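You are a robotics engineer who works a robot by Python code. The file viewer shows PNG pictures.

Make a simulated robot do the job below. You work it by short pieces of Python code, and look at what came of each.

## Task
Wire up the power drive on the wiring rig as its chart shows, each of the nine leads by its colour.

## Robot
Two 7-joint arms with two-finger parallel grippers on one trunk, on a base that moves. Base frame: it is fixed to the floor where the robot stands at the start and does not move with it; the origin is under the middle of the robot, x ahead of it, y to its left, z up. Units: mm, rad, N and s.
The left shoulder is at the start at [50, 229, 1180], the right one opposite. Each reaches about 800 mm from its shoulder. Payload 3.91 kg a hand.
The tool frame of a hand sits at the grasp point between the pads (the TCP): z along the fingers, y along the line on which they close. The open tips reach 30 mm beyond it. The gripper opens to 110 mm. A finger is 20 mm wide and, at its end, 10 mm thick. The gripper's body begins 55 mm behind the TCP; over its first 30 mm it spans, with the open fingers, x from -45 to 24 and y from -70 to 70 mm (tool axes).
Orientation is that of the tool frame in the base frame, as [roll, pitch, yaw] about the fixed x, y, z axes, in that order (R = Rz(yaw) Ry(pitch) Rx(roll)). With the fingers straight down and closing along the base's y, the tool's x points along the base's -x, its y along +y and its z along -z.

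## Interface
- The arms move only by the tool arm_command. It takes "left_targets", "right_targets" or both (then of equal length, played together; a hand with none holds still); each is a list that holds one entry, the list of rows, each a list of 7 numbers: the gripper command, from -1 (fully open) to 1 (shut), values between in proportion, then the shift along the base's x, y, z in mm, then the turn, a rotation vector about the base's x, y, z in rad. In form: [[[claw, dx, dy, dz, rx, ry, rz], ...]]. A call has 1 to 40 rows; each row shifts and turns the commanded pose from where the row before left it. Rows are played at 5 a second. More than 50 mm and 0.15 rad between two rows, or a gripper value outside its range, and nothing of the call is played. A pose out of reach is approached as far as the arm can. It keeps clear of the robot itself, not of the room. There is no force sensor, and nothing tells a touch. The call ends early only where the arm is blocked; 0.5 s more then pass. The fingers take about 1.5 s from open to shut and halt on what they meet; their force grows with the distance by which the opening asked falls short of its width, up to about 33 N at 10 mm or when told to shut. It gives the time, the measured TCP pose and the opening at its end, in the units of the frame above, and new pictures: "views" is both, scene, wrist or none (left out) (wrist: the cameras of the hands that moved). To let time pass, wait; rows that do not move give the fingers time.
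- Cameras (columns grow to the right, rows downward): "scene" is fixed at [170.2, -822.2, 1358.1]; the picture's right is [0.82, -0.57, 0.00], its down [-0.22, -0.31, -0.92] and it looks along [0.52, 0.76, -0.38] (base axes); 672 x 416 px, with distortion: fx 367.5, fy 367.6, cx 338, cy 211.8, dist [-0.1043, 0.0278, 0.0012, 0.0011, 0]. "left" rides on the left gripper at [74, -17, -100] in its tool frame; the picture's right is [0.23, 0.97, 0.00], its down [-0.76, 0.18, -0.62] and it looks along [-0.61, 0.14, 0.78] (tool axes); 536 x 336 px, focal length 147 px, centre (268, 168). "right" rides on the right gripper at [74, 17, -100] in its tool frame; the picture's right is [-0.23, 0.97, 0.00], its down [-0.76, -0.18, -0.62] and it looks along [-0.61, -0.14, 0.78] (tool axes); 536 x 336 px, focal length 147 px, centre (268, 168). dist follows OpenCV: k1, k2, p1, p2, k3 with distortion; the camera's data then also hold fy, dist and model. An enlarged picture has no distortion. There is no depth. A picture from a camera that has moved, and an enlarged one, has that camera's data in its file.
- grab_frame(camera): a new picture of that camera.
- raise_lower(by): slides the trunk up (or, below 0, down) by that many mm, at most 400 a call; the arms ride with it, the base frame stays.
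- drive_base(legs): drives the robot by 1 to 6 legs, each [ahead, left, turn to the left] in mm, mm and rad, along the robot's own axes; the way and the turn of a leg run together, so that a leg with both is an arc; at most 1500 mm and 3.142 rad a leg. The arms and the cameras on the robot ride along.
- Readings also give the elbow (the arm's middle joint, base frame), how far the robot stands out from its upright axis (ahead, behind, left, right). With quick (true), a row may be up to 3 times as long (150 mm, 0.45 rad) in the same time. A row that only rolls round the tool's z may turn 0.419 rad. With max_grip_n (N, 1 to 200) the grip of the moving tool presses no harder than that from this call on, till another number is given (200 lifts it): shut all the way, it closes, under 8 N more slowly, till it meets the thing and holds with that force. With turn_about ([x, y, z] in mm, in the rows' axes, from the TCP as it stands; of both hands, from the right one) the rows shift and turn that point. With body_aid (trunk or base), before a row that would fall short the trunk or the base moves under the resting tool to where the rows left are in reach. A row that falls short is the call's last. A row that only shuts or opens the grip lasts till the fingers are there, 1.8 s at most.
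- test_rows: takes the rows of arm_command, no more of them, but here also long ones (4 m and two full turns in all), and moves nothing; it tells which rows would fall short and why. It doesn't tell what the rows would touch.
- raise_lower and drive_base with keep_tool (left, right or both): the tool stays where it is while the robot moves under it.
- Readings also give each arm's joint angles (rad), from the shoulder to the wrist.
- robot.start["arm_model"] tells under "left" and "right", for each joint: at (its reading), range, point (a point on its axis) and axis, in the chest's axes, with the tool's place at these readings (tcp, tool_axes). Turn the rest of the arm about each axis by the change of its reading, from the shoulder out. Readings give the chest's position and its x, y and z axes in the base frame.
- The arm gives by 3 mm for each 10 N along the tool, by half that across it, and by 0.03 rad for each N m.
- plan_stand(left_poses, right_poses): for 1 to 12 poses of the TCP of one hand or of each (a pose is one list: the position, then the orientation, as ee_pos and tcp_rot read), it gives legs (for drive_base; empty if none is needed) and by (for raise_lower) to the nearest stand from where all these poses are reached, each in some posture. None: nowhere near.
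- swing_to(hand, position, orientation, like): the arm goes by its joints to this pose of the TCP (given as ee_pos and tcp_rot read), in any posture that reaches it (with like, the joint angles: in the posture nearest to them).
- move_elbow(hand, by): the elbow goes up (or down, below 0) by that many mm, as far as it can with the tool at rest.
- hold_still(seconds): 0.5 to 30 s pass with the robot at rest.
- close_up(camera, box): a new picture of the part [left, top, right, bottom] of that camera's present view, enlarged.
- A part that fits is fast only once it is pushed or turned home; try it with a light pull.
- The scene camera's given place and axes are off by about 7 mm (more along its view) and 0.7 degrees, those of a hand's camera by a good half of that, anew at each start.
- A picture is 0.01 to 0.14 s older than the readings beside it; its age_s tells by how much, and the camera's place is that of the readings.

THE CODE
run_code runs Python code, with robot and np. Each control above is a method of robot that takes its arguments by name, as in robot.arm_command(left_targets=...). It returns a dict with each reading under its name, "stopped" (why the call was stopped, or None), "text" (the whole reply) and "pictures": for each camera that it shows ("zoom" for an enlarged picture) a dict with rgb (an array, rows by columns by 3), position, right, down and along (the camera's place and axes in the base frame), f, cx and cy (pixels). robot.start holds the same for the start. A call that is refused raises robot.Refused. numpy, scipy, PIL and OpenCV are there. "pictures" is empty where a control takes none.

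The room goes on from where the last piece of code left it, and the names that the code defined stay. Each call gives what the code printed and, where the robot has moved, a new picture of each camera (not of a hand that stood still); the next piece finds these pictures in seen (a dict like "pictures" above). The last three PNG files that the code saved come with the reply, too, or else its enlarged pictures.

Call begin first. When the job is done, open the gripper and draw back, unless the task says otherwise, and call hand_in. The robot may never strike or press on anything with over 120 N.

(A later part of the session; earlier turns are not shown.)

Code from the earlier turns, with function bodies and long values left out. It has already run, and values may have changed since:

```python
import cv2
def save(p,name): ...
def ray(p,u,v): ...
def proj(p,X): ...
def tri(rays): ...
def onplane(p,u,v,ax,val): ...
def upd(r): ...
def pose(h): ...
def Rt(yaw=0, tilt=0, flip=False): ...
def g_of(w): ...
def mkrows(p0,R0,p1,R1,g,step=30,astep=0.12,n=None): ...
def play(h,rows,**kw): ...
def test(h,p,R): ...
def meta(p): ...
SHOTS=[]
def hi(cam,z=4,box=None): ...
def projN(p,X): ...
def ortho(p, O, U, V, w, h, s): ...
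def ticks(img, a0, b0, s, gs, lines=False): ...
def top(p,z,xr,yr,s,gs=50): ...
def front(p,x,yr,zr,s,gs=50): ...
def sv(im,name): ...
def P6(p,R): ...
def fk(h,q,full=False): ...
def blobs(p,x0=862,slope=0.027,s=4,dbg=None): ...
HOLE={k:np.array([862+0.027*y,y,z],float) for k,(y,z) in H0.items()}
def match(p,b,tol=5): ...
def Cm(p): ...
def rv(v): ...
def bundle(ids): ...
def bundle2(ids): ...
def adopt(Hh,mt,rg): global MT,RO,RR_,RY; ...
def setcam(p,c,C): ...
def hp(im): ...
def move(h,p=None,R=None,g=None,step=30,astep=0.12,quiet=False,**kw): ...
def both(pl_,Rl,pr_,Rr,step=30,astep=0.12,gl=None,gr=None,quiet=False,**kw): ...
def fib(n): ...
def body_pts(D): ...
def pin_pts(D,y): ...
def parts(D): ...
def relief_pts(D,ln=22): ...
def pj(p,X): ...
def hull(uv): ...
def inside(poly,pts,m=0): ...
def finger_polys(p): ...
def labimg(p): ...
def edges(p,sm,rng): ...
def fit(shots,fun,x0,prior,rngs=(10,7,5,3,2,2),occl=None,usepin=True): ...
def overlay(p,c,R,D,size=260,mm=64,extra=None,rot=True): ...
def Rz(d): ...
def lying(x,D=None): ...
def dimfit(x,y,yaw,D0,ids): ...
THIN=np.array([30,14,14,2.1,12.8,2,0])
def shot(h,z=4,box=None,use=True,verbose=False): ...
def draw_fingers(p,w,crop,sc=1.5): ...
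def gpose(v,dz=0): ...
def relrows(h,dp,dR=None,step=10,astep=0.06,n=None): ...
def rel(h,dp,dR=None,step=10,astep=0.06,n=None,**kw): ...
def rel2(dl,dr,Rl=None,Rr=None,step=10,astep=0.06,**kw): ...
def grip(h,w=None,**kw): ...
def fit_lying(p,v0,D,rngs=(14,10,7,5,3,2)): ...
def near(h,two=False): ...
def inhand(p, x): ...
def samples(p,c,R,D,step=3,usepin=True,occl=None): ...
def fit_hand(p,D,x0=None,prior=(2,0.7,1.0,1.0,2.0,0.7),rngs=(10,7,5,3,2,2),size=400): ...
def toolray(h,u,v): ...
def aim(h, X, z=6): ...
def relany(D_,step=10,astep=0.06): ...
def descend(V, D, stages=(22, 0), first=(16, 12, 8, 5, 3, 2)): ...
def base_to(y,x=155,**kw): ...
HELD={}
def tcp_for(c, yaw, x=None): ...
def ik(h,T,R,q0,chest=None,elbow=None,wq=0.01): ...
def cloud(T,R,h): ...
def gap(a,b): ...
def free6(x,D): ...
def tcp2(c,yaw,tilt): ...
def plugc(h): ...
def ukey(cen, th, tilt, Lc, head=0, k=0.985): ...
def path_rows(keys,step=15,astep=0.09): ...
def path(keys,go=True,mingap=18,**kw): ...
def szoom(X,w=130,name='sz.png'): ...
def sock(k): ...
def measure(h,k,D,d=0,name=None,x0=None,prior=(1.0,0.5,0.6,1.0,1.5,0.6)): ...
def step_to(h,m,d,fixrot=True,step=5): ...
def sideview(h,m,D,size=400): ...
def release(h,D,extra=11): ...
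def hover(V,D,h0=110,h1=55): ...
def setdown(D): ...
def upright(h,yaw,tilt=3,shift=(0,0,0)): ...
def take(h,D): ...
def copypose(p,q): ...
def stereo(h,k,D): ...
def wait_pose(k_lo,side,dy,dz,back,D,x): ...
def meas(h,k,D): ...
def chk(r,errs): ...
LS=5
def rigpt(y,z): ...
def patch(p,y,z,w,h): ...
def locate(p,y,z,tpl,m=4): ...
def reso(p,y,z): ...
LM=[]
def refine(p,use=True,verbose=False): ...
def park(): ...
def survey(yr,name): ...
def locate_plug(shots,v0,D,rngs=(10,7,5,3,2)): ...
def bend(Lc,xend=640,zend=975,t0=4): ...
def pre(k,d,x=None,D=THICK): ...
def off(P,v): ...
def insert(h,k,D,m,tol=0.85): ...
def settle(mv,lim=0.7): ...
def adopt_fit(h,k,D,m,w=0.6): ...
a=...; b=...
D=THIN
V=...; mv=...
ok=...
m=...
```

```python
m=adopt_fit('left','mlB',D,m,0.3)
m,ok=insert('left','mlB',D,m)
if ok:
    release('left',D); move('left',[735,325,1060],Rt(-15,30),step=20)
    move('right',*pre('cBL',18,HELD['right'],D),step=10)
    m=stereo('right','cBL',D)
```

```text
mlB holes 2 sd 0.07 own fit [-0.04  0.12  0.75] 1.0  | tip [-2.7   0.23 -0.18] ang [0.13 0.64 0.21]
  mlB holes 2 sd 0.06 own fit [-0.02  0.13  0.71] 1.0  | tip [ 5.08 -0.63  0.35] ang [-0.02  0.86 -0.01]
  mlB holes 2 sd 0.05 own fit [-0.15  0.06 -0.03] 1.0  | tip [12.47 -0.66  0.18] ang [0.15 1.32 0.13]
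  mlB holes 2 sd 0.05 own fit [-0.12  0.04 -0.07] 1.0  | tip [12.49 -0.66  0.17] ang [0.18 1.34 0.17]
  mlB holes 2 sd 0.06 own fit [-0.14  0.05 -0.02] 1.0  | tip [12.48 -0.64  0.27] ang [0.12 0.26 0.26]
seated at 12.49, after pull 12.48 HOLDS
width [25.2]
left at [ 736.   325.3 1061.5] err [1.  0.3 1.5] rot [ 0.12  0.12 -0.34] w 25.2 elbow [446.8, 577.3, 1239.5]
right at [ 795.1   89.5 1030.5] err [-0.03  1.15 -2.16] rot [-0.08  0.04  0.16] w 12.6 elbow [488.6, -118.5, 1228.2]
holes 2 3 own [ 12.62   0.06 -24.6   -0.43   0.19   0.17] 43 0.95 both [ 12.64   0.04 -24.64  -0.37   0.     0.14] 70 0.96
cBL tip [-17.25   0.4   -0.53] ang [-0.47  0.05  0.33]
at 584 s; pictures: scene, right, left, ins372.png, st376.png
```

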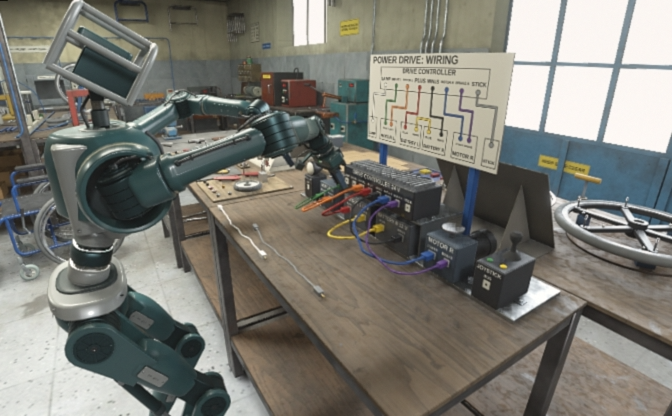

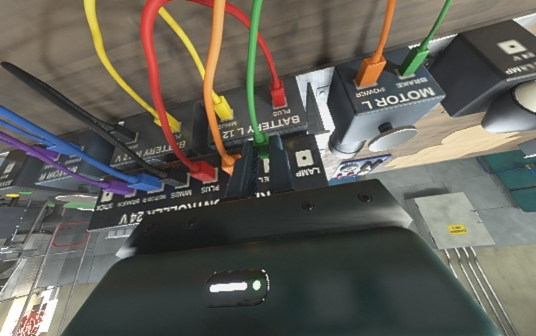

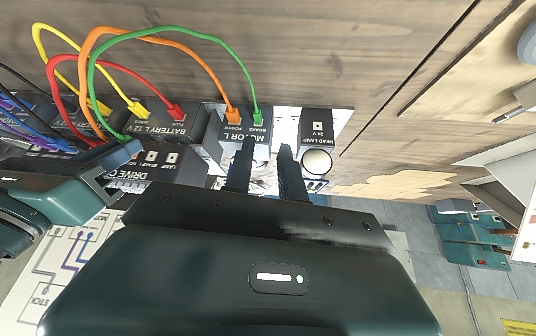

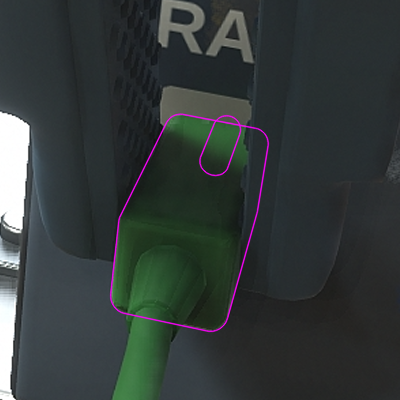

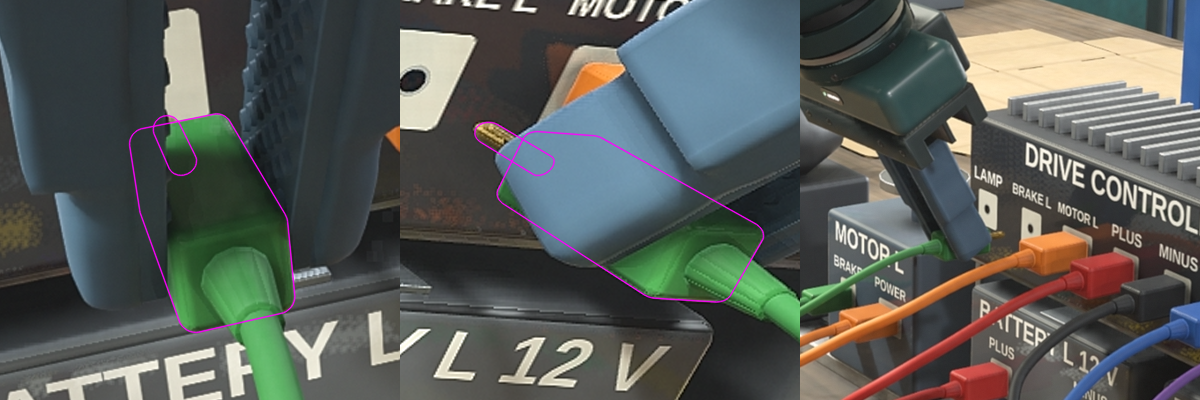

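```python
m=adopt_fit('right','cBL',D,m,0.8)
m,ok=insert('right','cBL',D,m)
if ok:
    release('right',D,9); move('right',[700,20,1110],Rt(10,25),step=20)
    q=shot('left',4,[0,0,402,196],verbose=True); sv(q['rgb'][::-1,::-1].copy(),'ak1.png')
    park(); base_to(285)
    V={'left':[532,506,87],'right':[517,66,-91.5]}
    ok=hover(V,D)
    if ok: V,ok,mv=descend(V,D)
```

```text
cBL holes 1 sd 0.04 own fit [-0.29  0.15  0.29] 1.0  | tip [-3.16  0.77 -0.55] ang [ 0.23  0.22 -0.15]
  cBL holes 1 sd 0.04 own fit [-0.33  0.18  0.26] 1.0  | tip [-3.71 -0.01 -0.82] ang [ 0.23  0.22 -0.15]
  cBL holes 1 sd 0.04 own fit [-0.17  0.08  0.03] 1.0  | tip [ 4.17 -0.34  0.09] ang [ 0.22  0.36 -0.18]
  cBL holes 1 sd 0.05 own fit [-0.21  0.13  0.26] 1.0  | tip [12.7  -0.37  0.04] ang [ 0.16  0.8  -0.15]
  cBL holes 1 sd 0.04 own fit [-0.2   0.13  0.25] 1.0  | tip [12.71 -0.35 -0.  ] ang [ 0.07  1.1  -0.14]
  cBL holes 1 sd 0.04 own fit [-0.2   0.12  0.24] 1.0  | tip [12.73 -0.37  0.1 ] ang [ 0.32 -0.   -0.1 ]
seated at 12.71, after pull 12.73 HOLDS
width [22.7]
right at [ 700.5   19.7 1111.3] err [ 0.5 -0.3  1.3] rot [ 0.02 -0.27  0.05] w 22.7 elbow [422.0, -221.3, 1259.4]
left holes 2 labels 43 med res 0.31 sd [0.12 0.07 0.14]
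rows 9 gaps [198, 198, 238, 284]
end err [1.8 1.5]
base [148.2, 287.4, -0.004] [152.3, 285.6, 1137.0] None
rows 17 gaps [167, 114, 114, 114]
end err [1.3 0.8]
left [531.75 505.93  87.17] 122 0.99 to go [ -0.39   0.67 -33.52] [-0.17 -0.06  0.05]
right [515.4   65.44 -91.45] 127 1.0 to go [ -1.29  -1.04 -33.17] [-0.14 -0.09  0.1 ]
left [532.18 508.08  87.31] 118 0.91 to go [  0.43   1.91 -21.89] [-0.18 -0.07  0.28]
right [516.61  66.48 -91.47] 127 0.98 to go [  0.73   1.21 -21.85] [-0.12 -0.09  0.09]
left [532.24 505.28  87.1 ] 121 0.99 to go [ 0.31 -3.26  0.12] [-0.01  0.26  0.01]
right [516.69  65.88 -91.26] 119 0.85 to go [-0.53 -0.79 -1.85] [0.21 0.28 0.27]
at 607 s; pictures: scene, right, left, ins388.png, ak1.png, desc395.png
```

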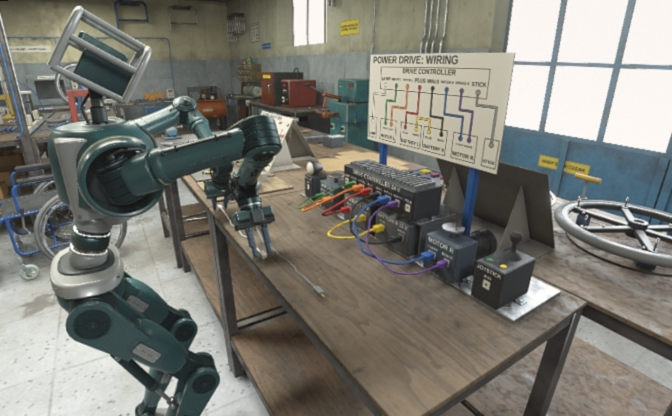

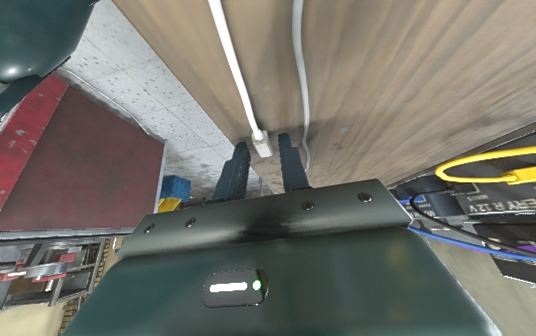

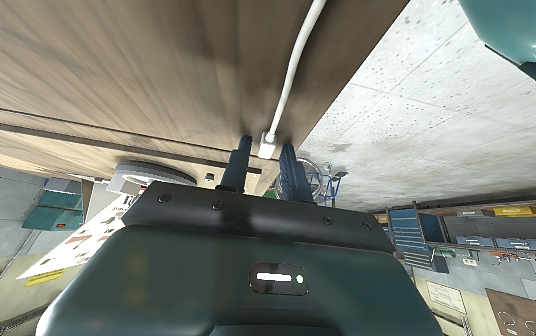

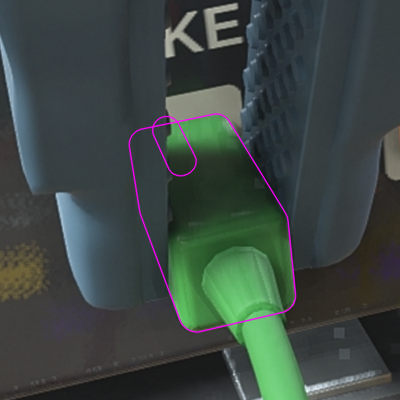

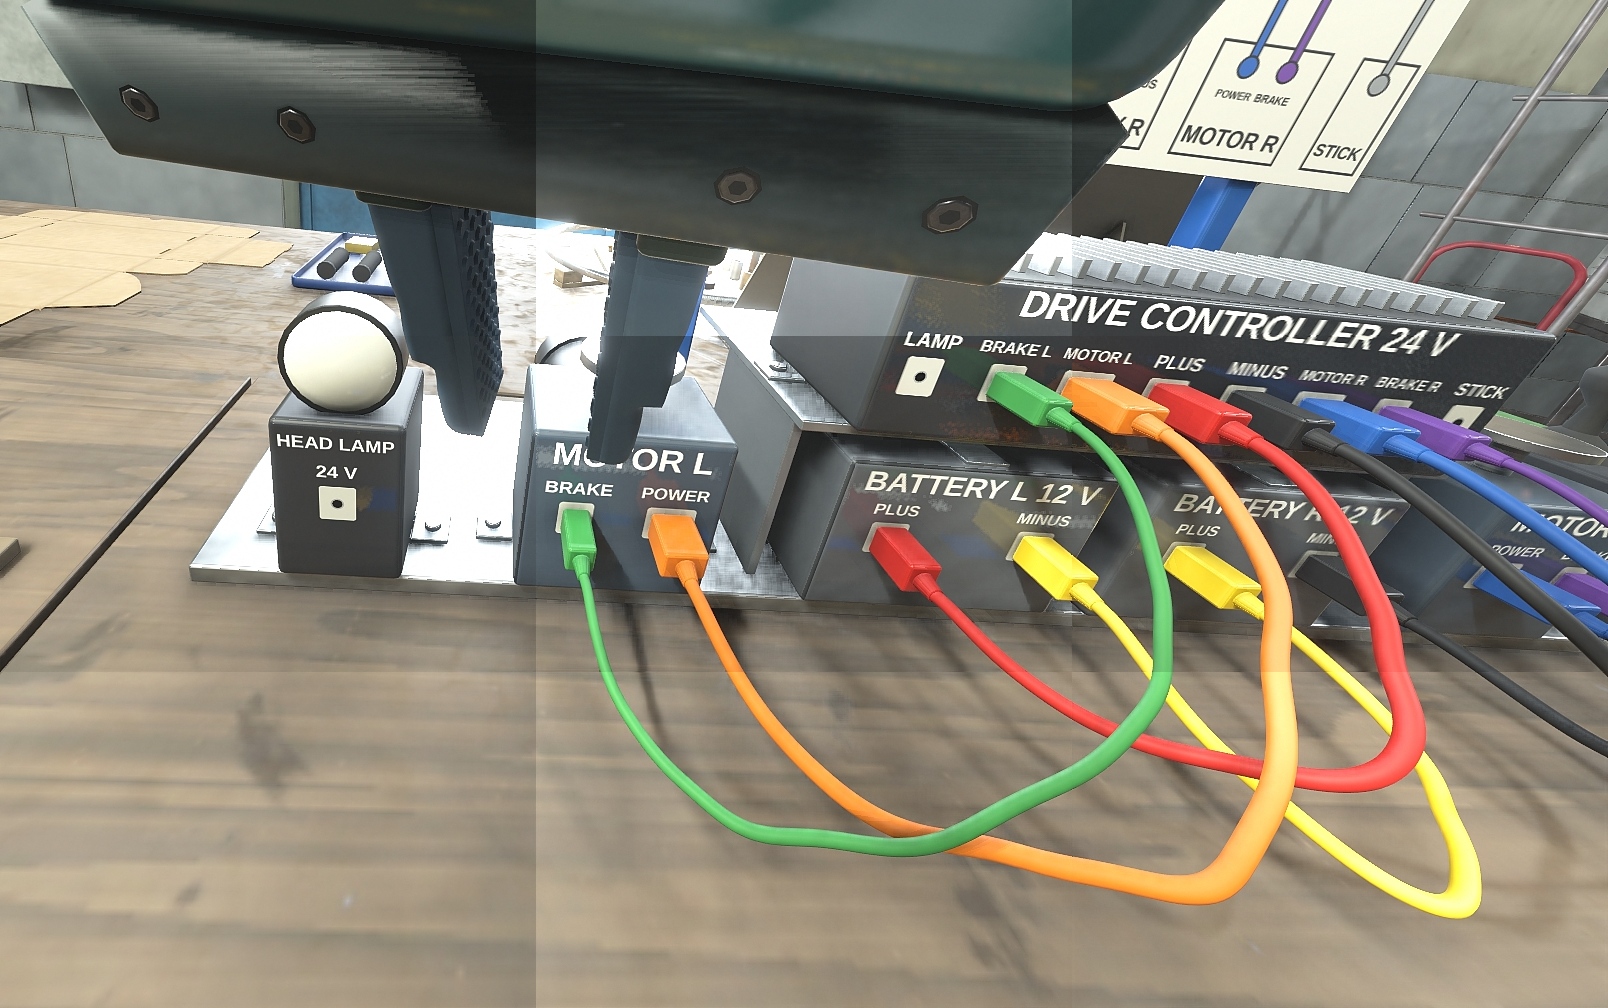

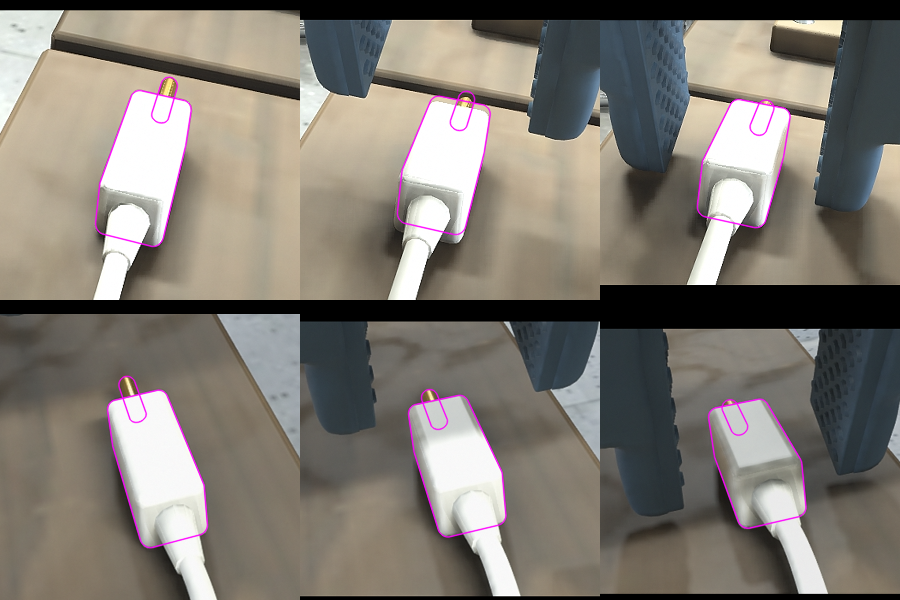

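```python
rel2(mv['left'][0]*0.9,mv['right'][0]*0.6)
V,ok,mv=descend(V,D,stages=(),first=(10,7,5,3,2))
ims=[]
for i in (5,13,14,12):
    ims.append(front(SHOTS[i],863,(340,470),(890,1040),2.4,20))
sv(np.hstack(ims),'al1.png'); print([SHOTS[i]['position'] for i in (5,13,14,12)])
```

```text
left [532.12 505.87  86.82] 116 0.9 to go [ 0.49  0.75 -0.49] [ 0.02  0.36 -0.23]
right [515.83  67.02 -91.56] 122 1.0 to go [-0.31  0.41  0.82] [ 0.1   0.34 -0.03]
[array([ 604.41, -127.66, 1050.16]), array([ 603.04, -290.9 , 1030.69]), array([ 597.75,  299.64, 1029.04]), array([ 591.84,  129.83, 1056.88])]
at 608 s; pictures: scene, desc397.png, al1.png
```

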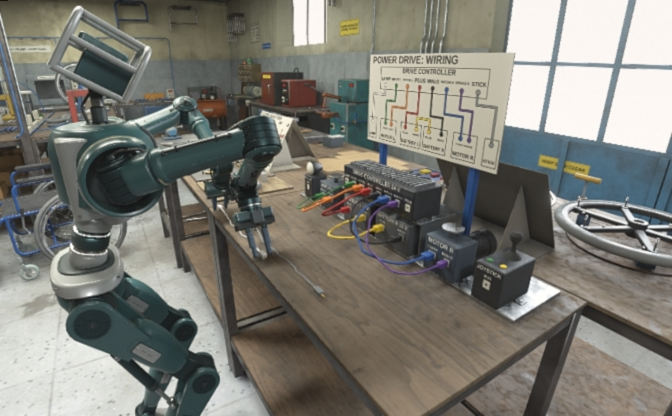

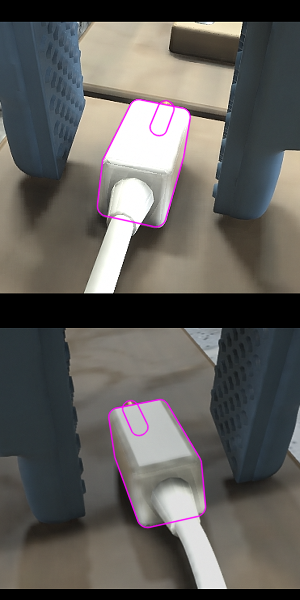

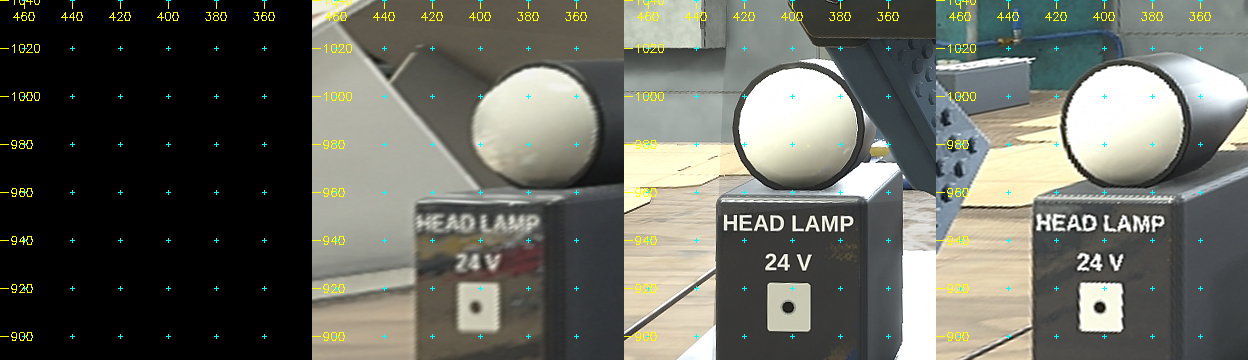

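```python
ims=[take('left',D),take('right',D)]; sv(np.hstack(ims),'am1.png')
rel2([5,0,20],[5,0,20],step=10)
ok=bend(409,xend=620,zend=990,t0=26)
if ok:
    keys=[(off(pre('lamp',170,HELD['left'],D),[0,5,75]),off(pre('cLAMP',175,HELD['right'],D),[0,5,35])),
          (off(pre('lamp',70,HELD['left'],D),[0,0,25]),off(pre('cLAMP',90,HELD['right'],D),[0,10,30])),
      (pre('lamp',18,HELD['left'],D),off(pre('cLAMP',40,HELD['right'],D),[0,10,15]))]
    if path(keys): m=stereo('left','lamp',D); print(m['q']['nlm'],m['q']['sd'])
```

```text
width [12.6]
left held [ 12.26  -0.06 -25.42   0.1   -0.38  -0.31] 46 1.0
width [12.8]
right held [ 12.8    0.05 -24.87  -0.39   0.31   0.07] 43 1.0
span 440.4485563706607 head -1.9092301796211621
rows 24 gaps [118, 122, 120, 118, 109, 112, 113, 125, 133, 147, 151, 140]
end err [0.8 1.2]
rows 17 gaps [148, 161, 158, 155, 154, 154]
end err [2.1 0.8]
holes 0 1 own [ 12.36  -0.07 -25.5    0.16  -0.57  -0.08] 46 1.0 both [ 13.11   0.02 -25.83  -0.05  -0.36  -0.24] 86 0.97
lamp tip [-18.28  -2.42   0.1 ] ang [-0.08 -0.6  -0.08]
6 [0.61 0.29 0.3 ]
at 620 s; pictures: scene, right, left, am1.png, st403.png
```

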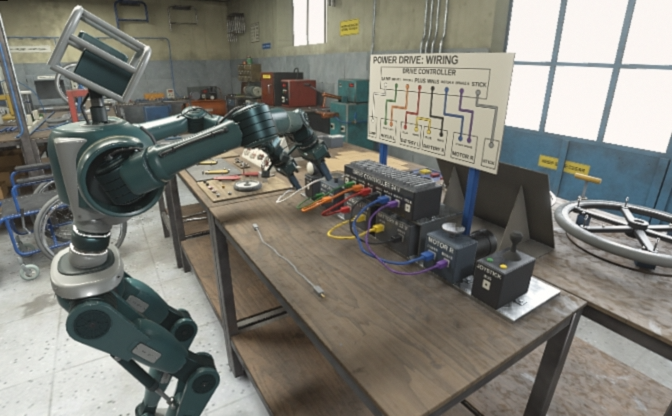

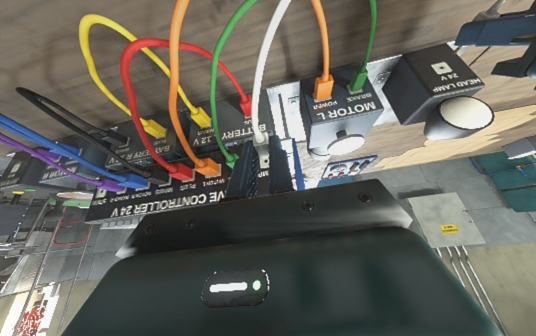

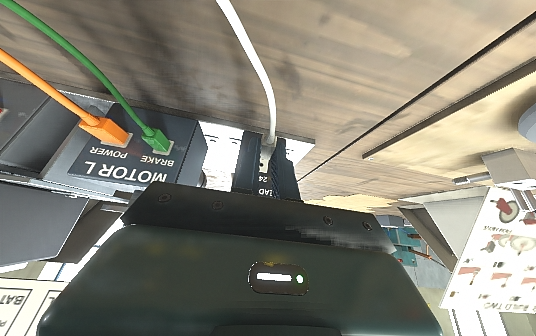

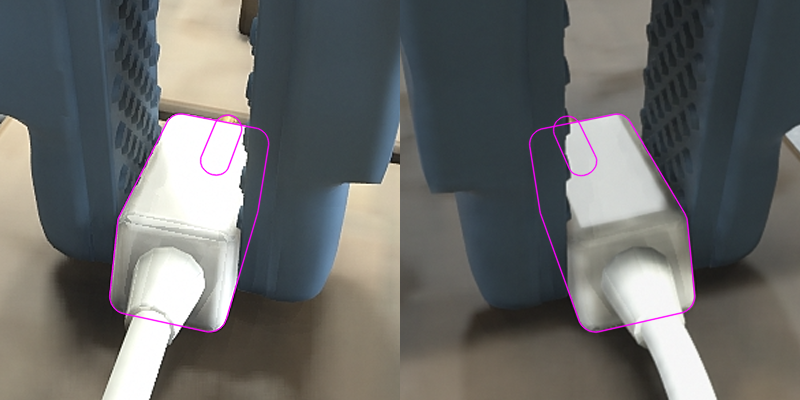

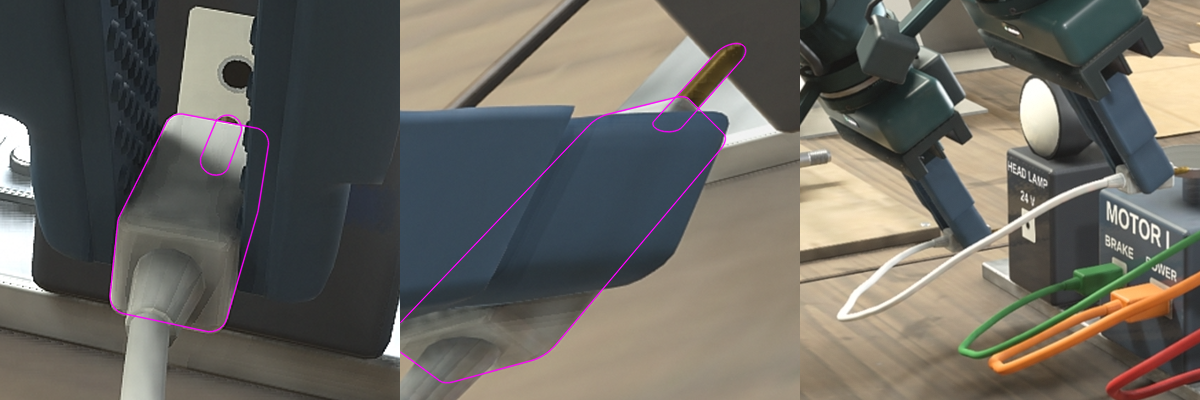

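```python
def locate(p,y,z,tpl,m=4):
    hh,ww=tpl.shape[0]/LS,tpl.shape[1]/LS
    if ww<15: m=2.5
    A=patch(p,y,z,ww+2*m,hh+2*m)
    if (A==0).mean()>0.02: return None
    A=cv2.GaussianBlur(A,(0,0),1.2); r=cv2.matchTemplate(A,tpl,cv2.TM_CCOEFF_NORMED); _,mx,_,(i,j)=cv2.minMaxLoc(r)
    if not(0<i<r.shape[1]-1 and 0<j<r.shape[0]-1): return None
    sx=0.5*(r[j,i-1]-r[j,i+1])/(r[j,i-1]-2*mx+r[j,i+1]); sy=0.5*(r[j-1,i]-r[j+1,i])/(r[j-1,i]-2*mx+r[j+1,i])
    return mx,-((i+sx)/LS-m),-((j+sy)/LS-m)
def addlm(cands,srcs,w=7,h=10):
    out=[]
    for y,z in cands:
        for p in srcs[:3]:
            A=patch(p,y,z,w+4,h+4)
            if (A==0).any(): continue
            A=cv2.GaussianBlur(A,(0,0),1.2)[2*LS:-2*LS,2*LS:-2*LS]
            if A.std()<22 or np.abs(np.diff(A,axis=1)).mean()<2 or np.abs(np.diff(A,axis=0)).mean()<1.5: continue
            ms=[locate(o,y,z,A) for o in srcs if o is not p]; ms=np.array([t for t in ms if t is not None and t[0]>0.9])
            if len(ms)>=2 and np.abs(np.median(ms[:,1:],0)).max()<0.25: LM.append((y,z,A.copy())); out.append((int(y),z)); break
    print(out)
lefts=[p for p in SHOTS if p['cam']=='left' and 'lamp' in p.get('obs',{}) and p.get('nlm',99)>=25]
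lefts.sort(key=lambda p:-reso(p,420,19)); print([(p['id'],round(reso(p,420,19),1)) for p in lefts[:8]])
addlm([(y,z) for z in (10,19,35) for y in range(410,433,3)],lefts[:8])
lefts.sort(key=lambda p:-reso(p,290,19) if len(p['obs'])>=2 and p['T'][0]<760 else 0)
addlm([(y,z) for z in (19,40) for y in range(236,322,7)],lefts[:8],w=9,h=12)
q=m['q']; T0=q['T'].copy(); refine(q,True,True); print(q['T']-T0)
m=stereo('left','lamp',D); print(m['q']['nlm'],m['q']['sd'])
```

```text
[(14, np.float64(2.3)), (306, np.float64(1.7)), (292, np.float64(1.7)), (388, np.float64(1.7)), (374, np.float64(1.7)), (347, np.float64(1.7)), (331, np.float64(1.7)), (52, np.float64(1.6))]
[(410, 10), (413, 10), (425, 10), (428, 10), (410, 19), (413, 19)]
[(236, 19), (243, 19), (250, 19), (257, 19), (264, 19), (285, 19), (292, 19), (299, 19), (243, 40), (250, 40), (257, 40), (264, 40), (271, 40), (278, 40), (285, 40), (292, 40), (299, 40)]
left holes 0 labels 25 med res 0.39 sd [0.23 0.1  0.16]
[ 1.25  0.01 -0.34]
holes 0 1 own [ 12.36  -0.07 -25.5    0.16  -0.57  -0.11] 46 1.0 both [ 11.7   -0.16 -25.23   0.59  -0.68  -0.01] 90 0.97
lamp tip [-18.45  -2.61   0.49] ang [ 0.55 -0.9  -0.06]
25 [0.23 0.1  0.16]
at 620 s; pictures: st407.png
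```

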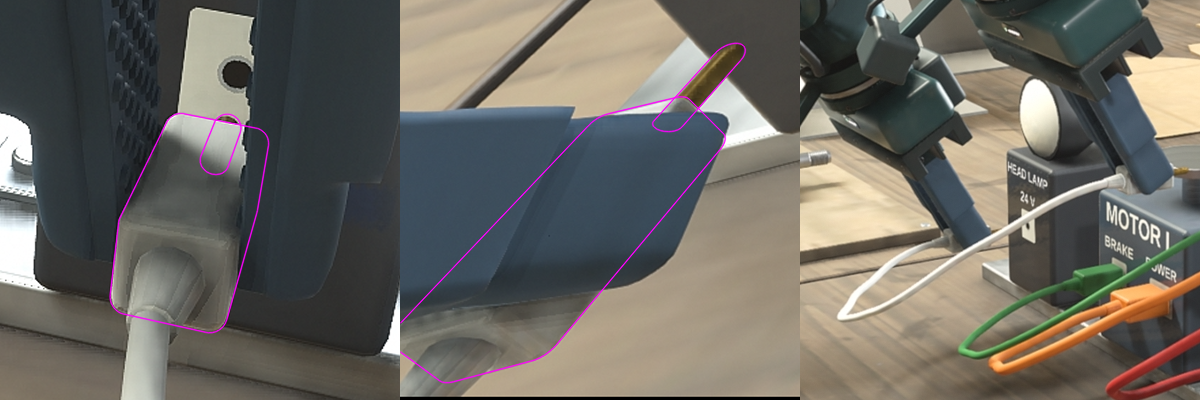

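```python
m=adopt_fit('left','lamp',D,m,0.3)
m,ok=insert('left','lamp',D,m)
if ok:
    release('left',D); move('left',[735,370,1060],Rt(-18,30),step=20)
    move('right',*pre('cLAMP',18,HELD['right'],D),step=10)
    m=stereo('right','cLAMP',D); print(m['q']['nlm'],m['q']['sd'])
```

```text
lamp holes 0 sd 0.20 own fit [ 0.18 -0.1   0.03] 1.0  | tip [-3.23  1.16  0.46] ang [-0.3   0.34 -0.02]
  lamp holes 0 sd 0.20 own fit [ 0.17 -0.08  0.01] 1.0  | tip [-2.44  0.23  0.18] ang [-0.31  0.28 -0.07]
  lamp holes 0 sd 0.18 own fit [ 0.16 -0.09  0.1 ] 1.0  | tip [ 4.07 -1.14  0.42] ang [-0.41  0.58 -0.22]
did not enter
  lamp holes 0 sd 0.20 own fit [ 0.16 -0.09  0.01] 1.0  | tip [-3.52  1.24  1.18] ang [-0.28  0.16 -0.03]
at 624 s; pictures: scene, left, 2321_zoom.png, 2322_zoom.png, 2323_zoom.png
```

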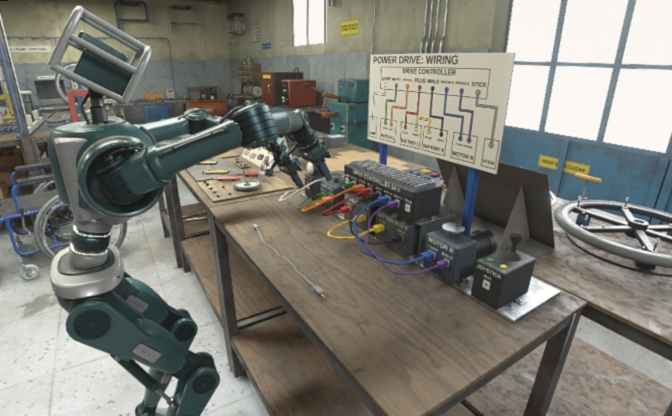

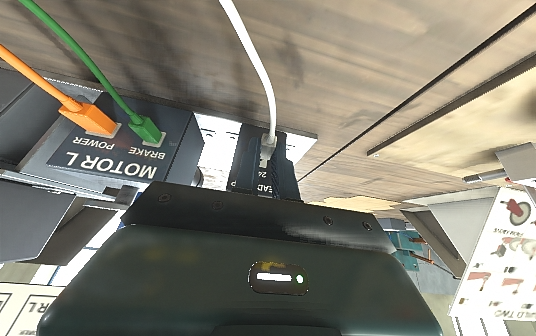

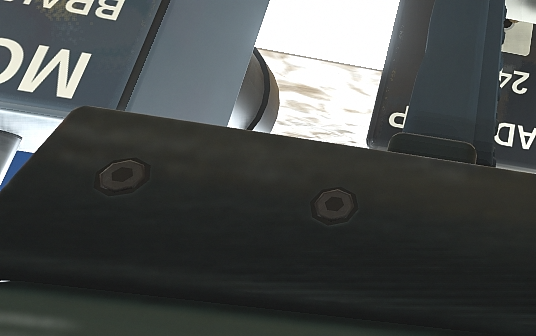

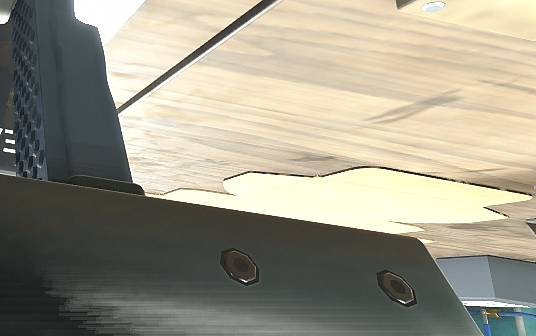

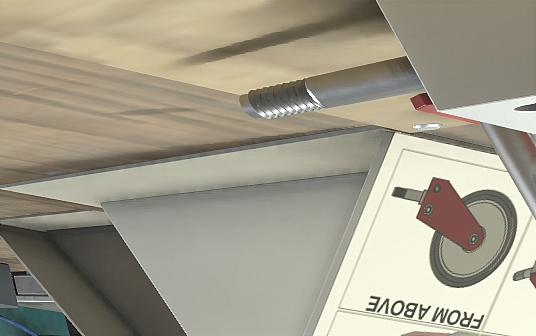

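```python
SOFF={'lamp':np.array([0,-0.6,0.2])}
def sock(k): return (HOLE[k] if k in HOLE else (HOLE[k+'a']+HOLE[k+'b'])/2)+RR_@SOFF.get(k,np.zeros(3))
m=meas('left','lamp',D)
m,ok=insert('left','lamp',D,m)
if ok:
    release('left',D); move('left',[735,370,1060],Rt(-18,30),step=20)
    move('right',*pre('cLAMP',18,HELD['right'],D),step=10)
    m=stereo('right','cLAMP',D); print(m['q']['nlm'],m['q']['sd'])
else: m=stereo('left','lamp',D)
```

```text
lamp holes 0 sd 0.20 own fit [ 0.17 -0.09 -0.  ] 1.0  | tip [-3.53  1.84  0.98] ang [-0.28  0.17 -0.03]
  lamp holes 0 sd 0.20 own fit [ 0.21 -0.11 -0.05] 1.0  | tip [-3.24  0.23  0.09] ang [-0.3   0.23 -0.06]
  lamp holes 0 sd 0.18 own fit [ 0.23 -0.14  0.02] 1.0  | tip [ 4.17 -0.59  0.18] ang [-0.31  0.49 -0.03]
  lamp holes 0 sd 0.38 own fit [ 0.15 -0.1   0.06] 1.0  | tip [12.08 -0.01  0.31] ang [-0.08  0.99  0.19]
  lamp holes 0 sd 0.39 own fit [ 0.16 -0.1   0.07] 1.0  | tip [12.    0.03  0.33] ang [0.03 1.22 0.2 ]
  lamp holes 0 sd 0.42 own fit [ 0.16 -0.1   0.08] 1.0  | tip [12.16 -0.04  0.39] ang [-0.08 -0.11  0.18]
seated at 12.00, after pull 12.16 HOLDS
width [25.0]
left at [ 735.6  370.3 1059.1] err [ 0.6  0.3 -0.9] rot [ 0.1  -0.12  0.11] w 25.0 elbow [466.0, 639.9, 1242.1]
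right at [ 797.1  129.4 1032. ] err [ 0.76 -0.88 -0.83] rot [ 0.18  0.03 -0.33] w 12.8 elbow [470.8, -59.3, 1230.0]
holes 0 1 own [ 12.22   0.2  -24.48  -0.28   0.65   0.3 ] 44 0.98 both [ 13.29   0.02 -25.15   0.    -0.14   0.55] 73 0.97
cLAMP tip [-17.66  -0.27  -0.06] ang [ 0.21 -0.13  0.2 ]
50 [0.05 0.05 0.06]
at 635 s; pictures: scene, right, left, ins427.png, st431.png
```

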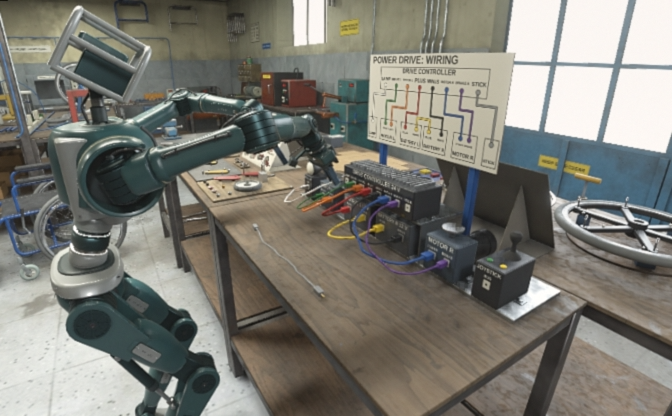

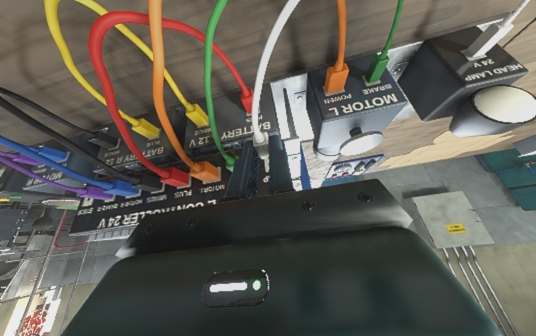

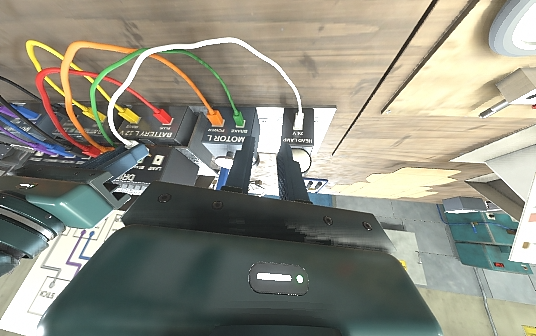

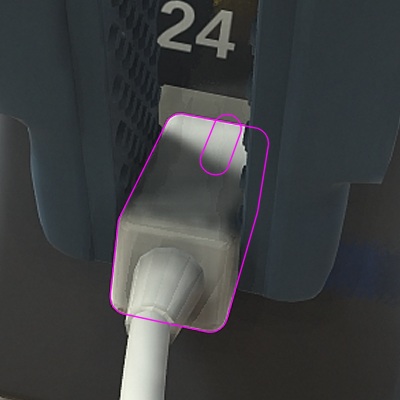

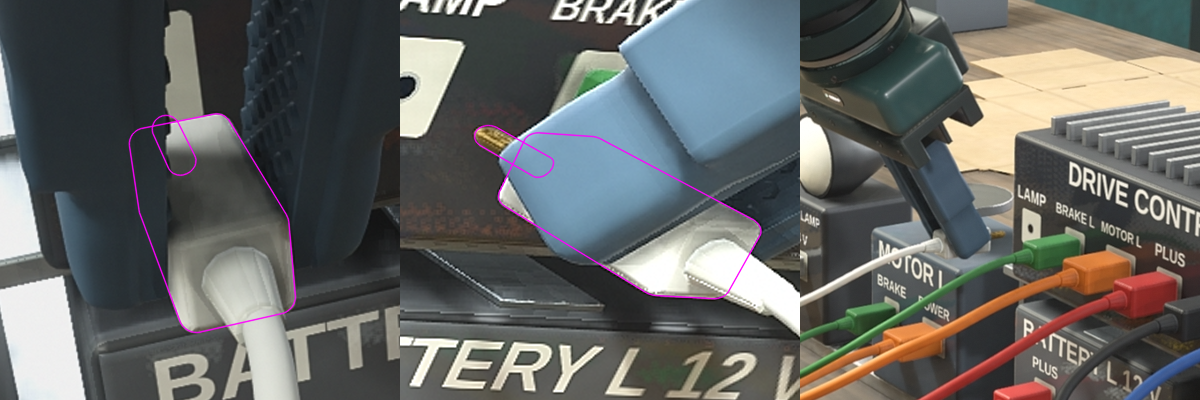

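```python
m=adopt_fit('right','cLAMP',D,m,0.7)
m,ok=insert('right','cLAMP',D,m)
if ok:
    release('right',D,9); move('right',[700,60,1110],Rt(10,25),step=20)
    q=shot('left',4,[0,0,402,196],verbose=True); sv(q['rgb'][::-1,::-1].copy(),'an1.png')
    park(); base_to(40)
    V={'left':[577,260,84],'right':[554,-178,-91]}
    ok=hover(V,D)
    if ok: V,ok,mv=descend(V,D)
```

```text
cLAMP holes 0 sd 0.05 own fit [-0.54  0.29  0.17] 1.0  | tip [-4.11 -0.44 -0.12] ang [0.1  0.13 0.09]
  cLAMP holes 0 sd 0.04 own fit [-0.45  0.22  0.1 ] 1.0  | tip [ 3.91 -0.11  0.29] ang [-0.02  0.51 -0.02]
  cLAMP holes 0 sd 0.04 own fit [-0.49  0.23  0.16] 1.0  | tip [12.77 -0.17  0.16] ang [-0.06  0.96  0.06]
  cLAMP holes 0 sd 0.04 own fit [-0.51  0.26  0.19] 1.0  | tip [12.77 -0.17  0.14] ang [-0.09  1.21  0.04]
  cLAMP holes 0 sd 0.04 own fit [-0.49  0.25  0.17] 1.0  | tip [12.75 -0.19  0.28] ang [ 0.1  -0.09 -0.  ]
seated at 12.77, after pull 12.75 HOLDS
width [23.0]
right at [ 701.1   57.9 1113. ] err [ 1.1 -2.1  3. ] rot [ 0.17 -0.18  0.35] w 23.0 elbow [396.8, -152.4, 1253.8]
left holes 0 labels 60 med res 0.62 sd [0.17 0.08 0.19]
rows 9 gaps [208, 208, 242, 284]
end err [4.3 3.5]
base [153.4, 35.9, -0.001] [150.6, 36.6, 1135.9] None
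rows 17 gaps [166, 111, 111, 111]
end err [1.6 2.4]
left [574.61 259.25  82.82] 124 0.98 to go [ -3.75  -1.36 -34.  ] [-0.21  0.13 -1.02]
right [ 554.21 -179.97  -92.74] 125 0.99 to go [ -0.07  -2.7  -35.16] [-0.01  0.16 -1.76]
left [574.73 258.24  82.88] 123 0.95 to go [  0.35  -1.85 -22.23] [ 0.26 -0.   -0.06]
right [ 554.16 -179.36  -92.65] 125 0.98 to go [ -0.84   0.59 -21.76] [0.08 0.08 0.31]
left [575.02 259.85  82.87] 116 1.0 to go [-0.05  1.27  0.23] [ 0.18 -0.14 -0.02]
right [ 553.99 -177.82  -92.84] 122 0.99 to go [0.6  0.78 0.67] [-0.    0.07 -0.38]
at 657 s; pictures: scene, right, left, ins441.png, an1.png, desc448.png
```

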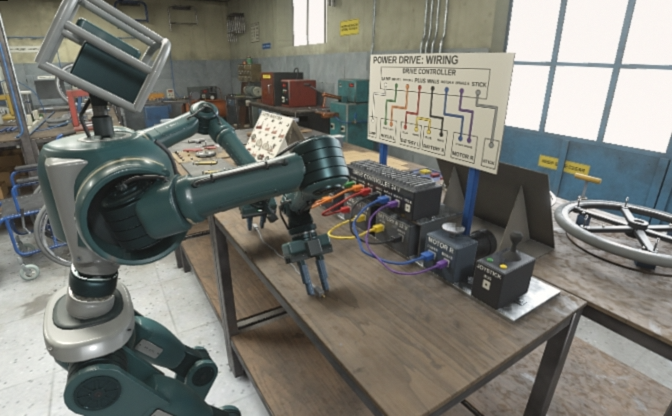

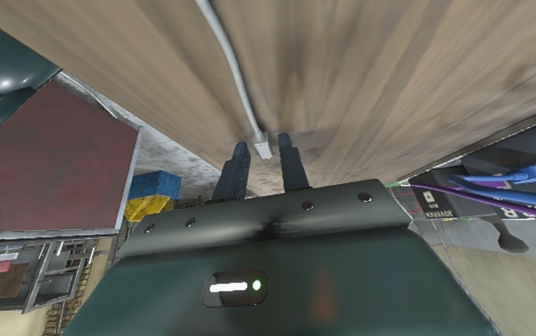

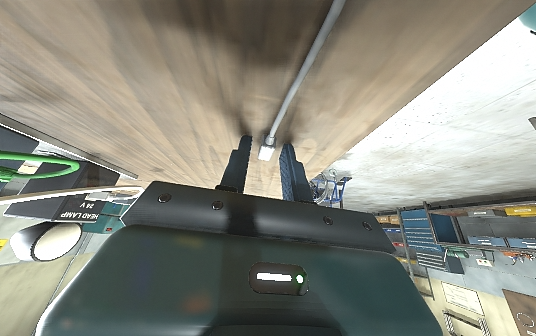

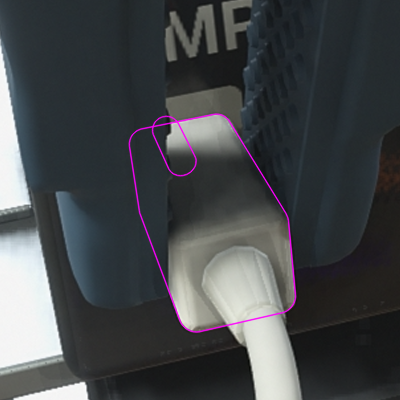

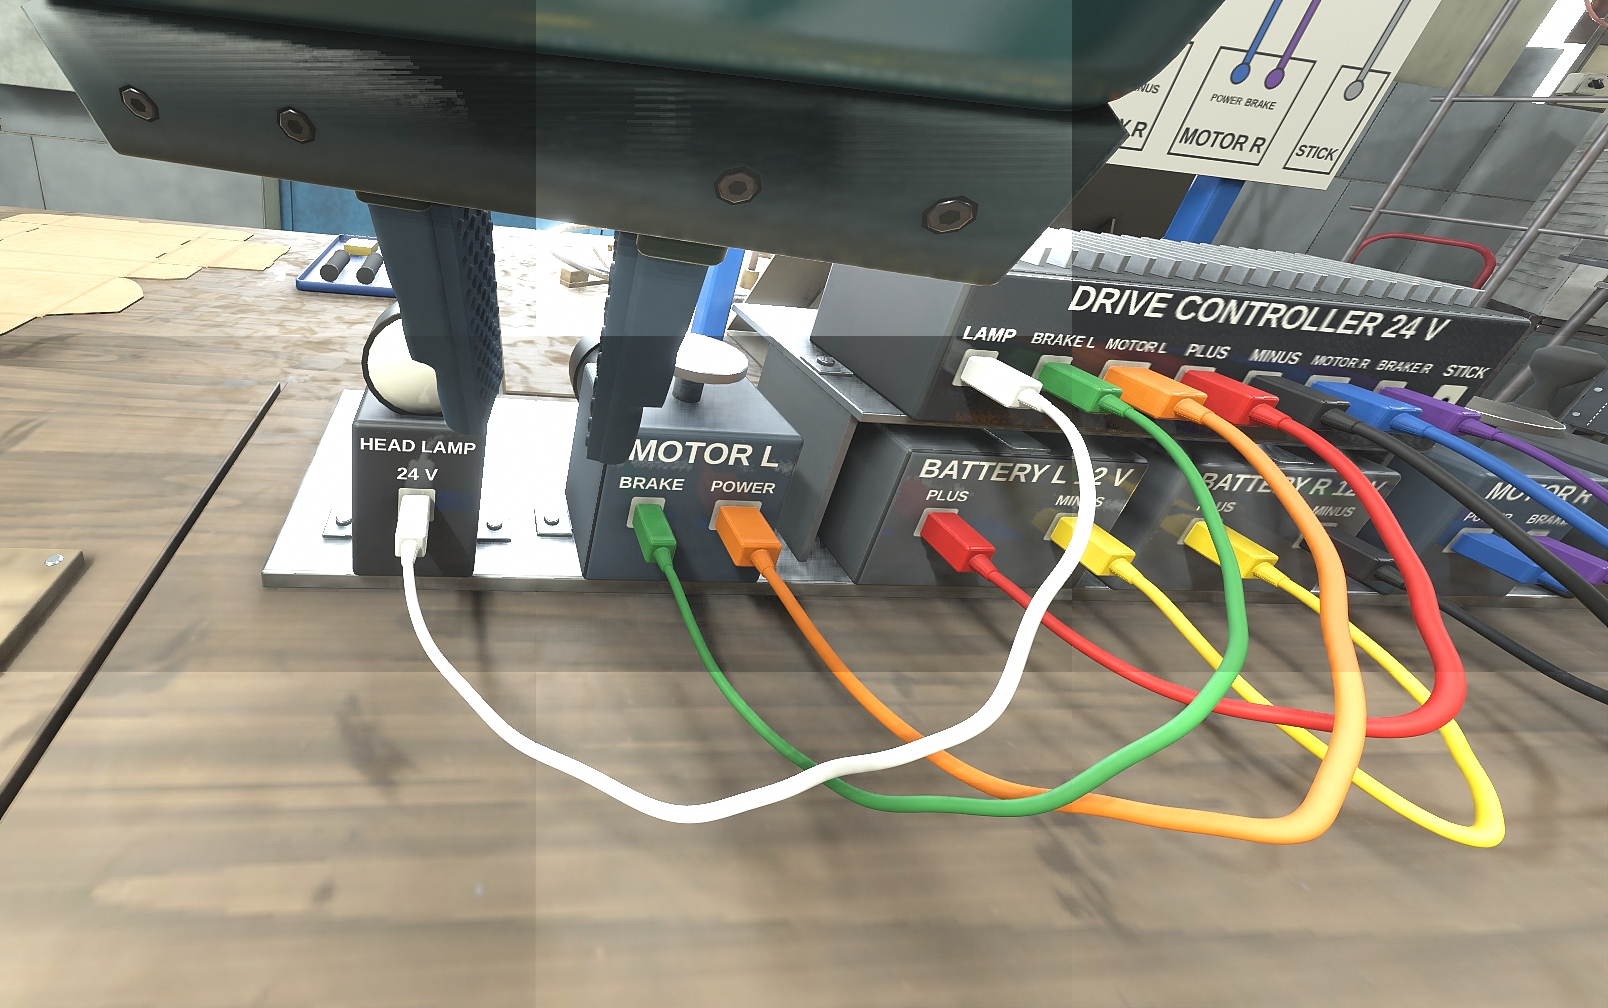

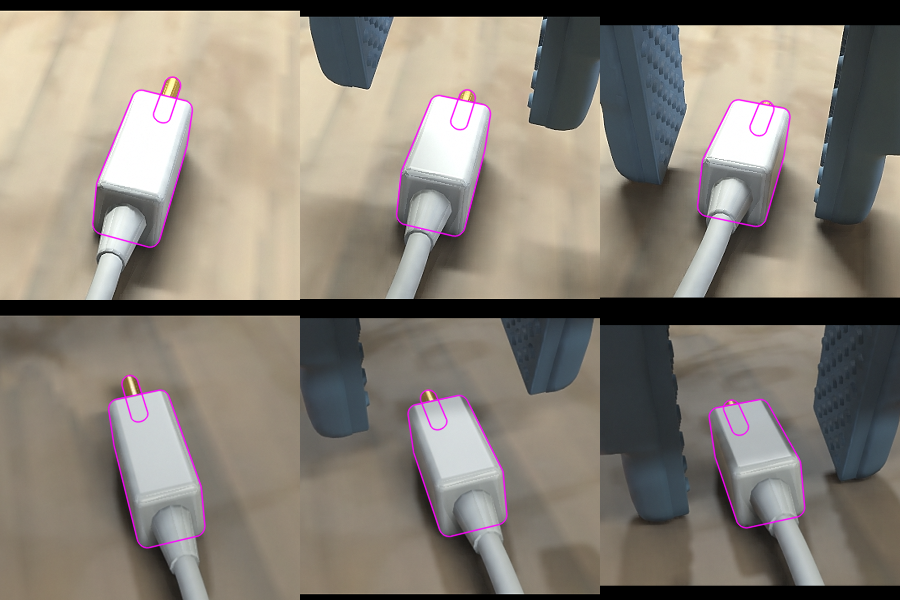

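```python
rights=[p for p in SHOTS if p['cam']=='right' and 'joy' in p.get('obs',{}) and len(p['obs'])>=5 and p['T'][0]<770]
rights.sort(key=lambda p:-reso(p,-420,19)); print([(p['id'],round(float(reso(p,-420,19)),1)) for p in rights[:8]])
addlm([(y,z) for z in (10,19,35) for y in range(-432,-407,3)],rights[:8])
addlm([(y,z) for z in (19,40) for y in range(-318,-230,7)],rights[:8],w=9,h=12)
settle(mv); ims=[take('left',D),take('right',D)]; sv(np.hstack(ims),'ao1.png')
rel2([0,0,20],[0,0,20],step=10)
ok=bend(408,xend=615,zend=990,t0=26)
if ok:
    base_to(-295)
    keys=[(off(pre('cSTICK',175,HELD['left'],D),[0,-5,35]),off(pre('joy',170,HELD['right'],D),[0,0,75])),
          (off(pre('cSTICK',90,HELD['left'],D),[0,-10,30]),off(pre('joy',70,HELD['right'],D),[0,0,25])),
      (off(pre('cSTICK',40,HELD['left'],D),[0,-10,15]),pre('joy',18,HELD['right'],D))]
    if path(keys): m=stereo('right','joy',D); print(m['q']['nlm'],m['q']['sd'])
```

```text
[(13, 2.8), (9, 2.2), (90, 2.0), (144, 2.0), (209, 1.8), (223, 1.8), (251, 1.8), (263, 1.8)]
[(-429, 10), (-426, 10), (-411, 10), (-429, 19), (-426, 19), (-423, 19), (-420, 19), (-417, 19), (-414, 19), (-411, 19), (-408, 19), (-432, 35), (-429, 35), (-426, 35), (-423, 35), (-420, 35), (-417, 35), (-414, 35), (-411, 35), (-408, 35)]
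[(-311, 19), (-304, 19), (-297, 19), (-290, 19), (-283, 19), (-269, 19), (-262, 19), (-255, 19), (-248, 19), (-241, 19), (-234, 19), (-318, 40), (-311, 40), (-304, 40), (-297, 40), (-290, 40), (-283, 40), (-276, 40), (-269, 40), (-262, 40), (-255, 40), (-248, 40), (-241, 40), (-234, 40)]
width [12.6]
left held [ 13.42  -0.03 -25.44  -0.41   0.43   0.02] 42 1.0
width [12.7]
right held [ 11.86   0.06 -25.65   0.14   0.21   0.05] 47 0.98
span 439.66585154667615 head -2.786053600599872
rows 25 gaps [116, 120, 119, 117, 108, 111, 112, 124, 133, 146, 150, 140]
end err [2.8 3. ]
base [153.4, -292.7, -0.006] [153.1, -292.4, 1137.1] None
rows 16 gaps [146, 156, 156, 154, 154, 154]
end err [3.  1.7]
holes 0 1 own [ 11.43   0.12 -25.38   0.08   0.21  -0.08] 48 1.0 both [ 11.89   0.11 -25.65   0.18  -0.09   0.28] 87 1.0
joy tip [-18.14   1.17   1.01] ang [ 0.12 -0.32  0.55]
34 [0.15 0.08 0.13]
at 674 s; pictures: scene, right, left, ao1.png, st454.png
```

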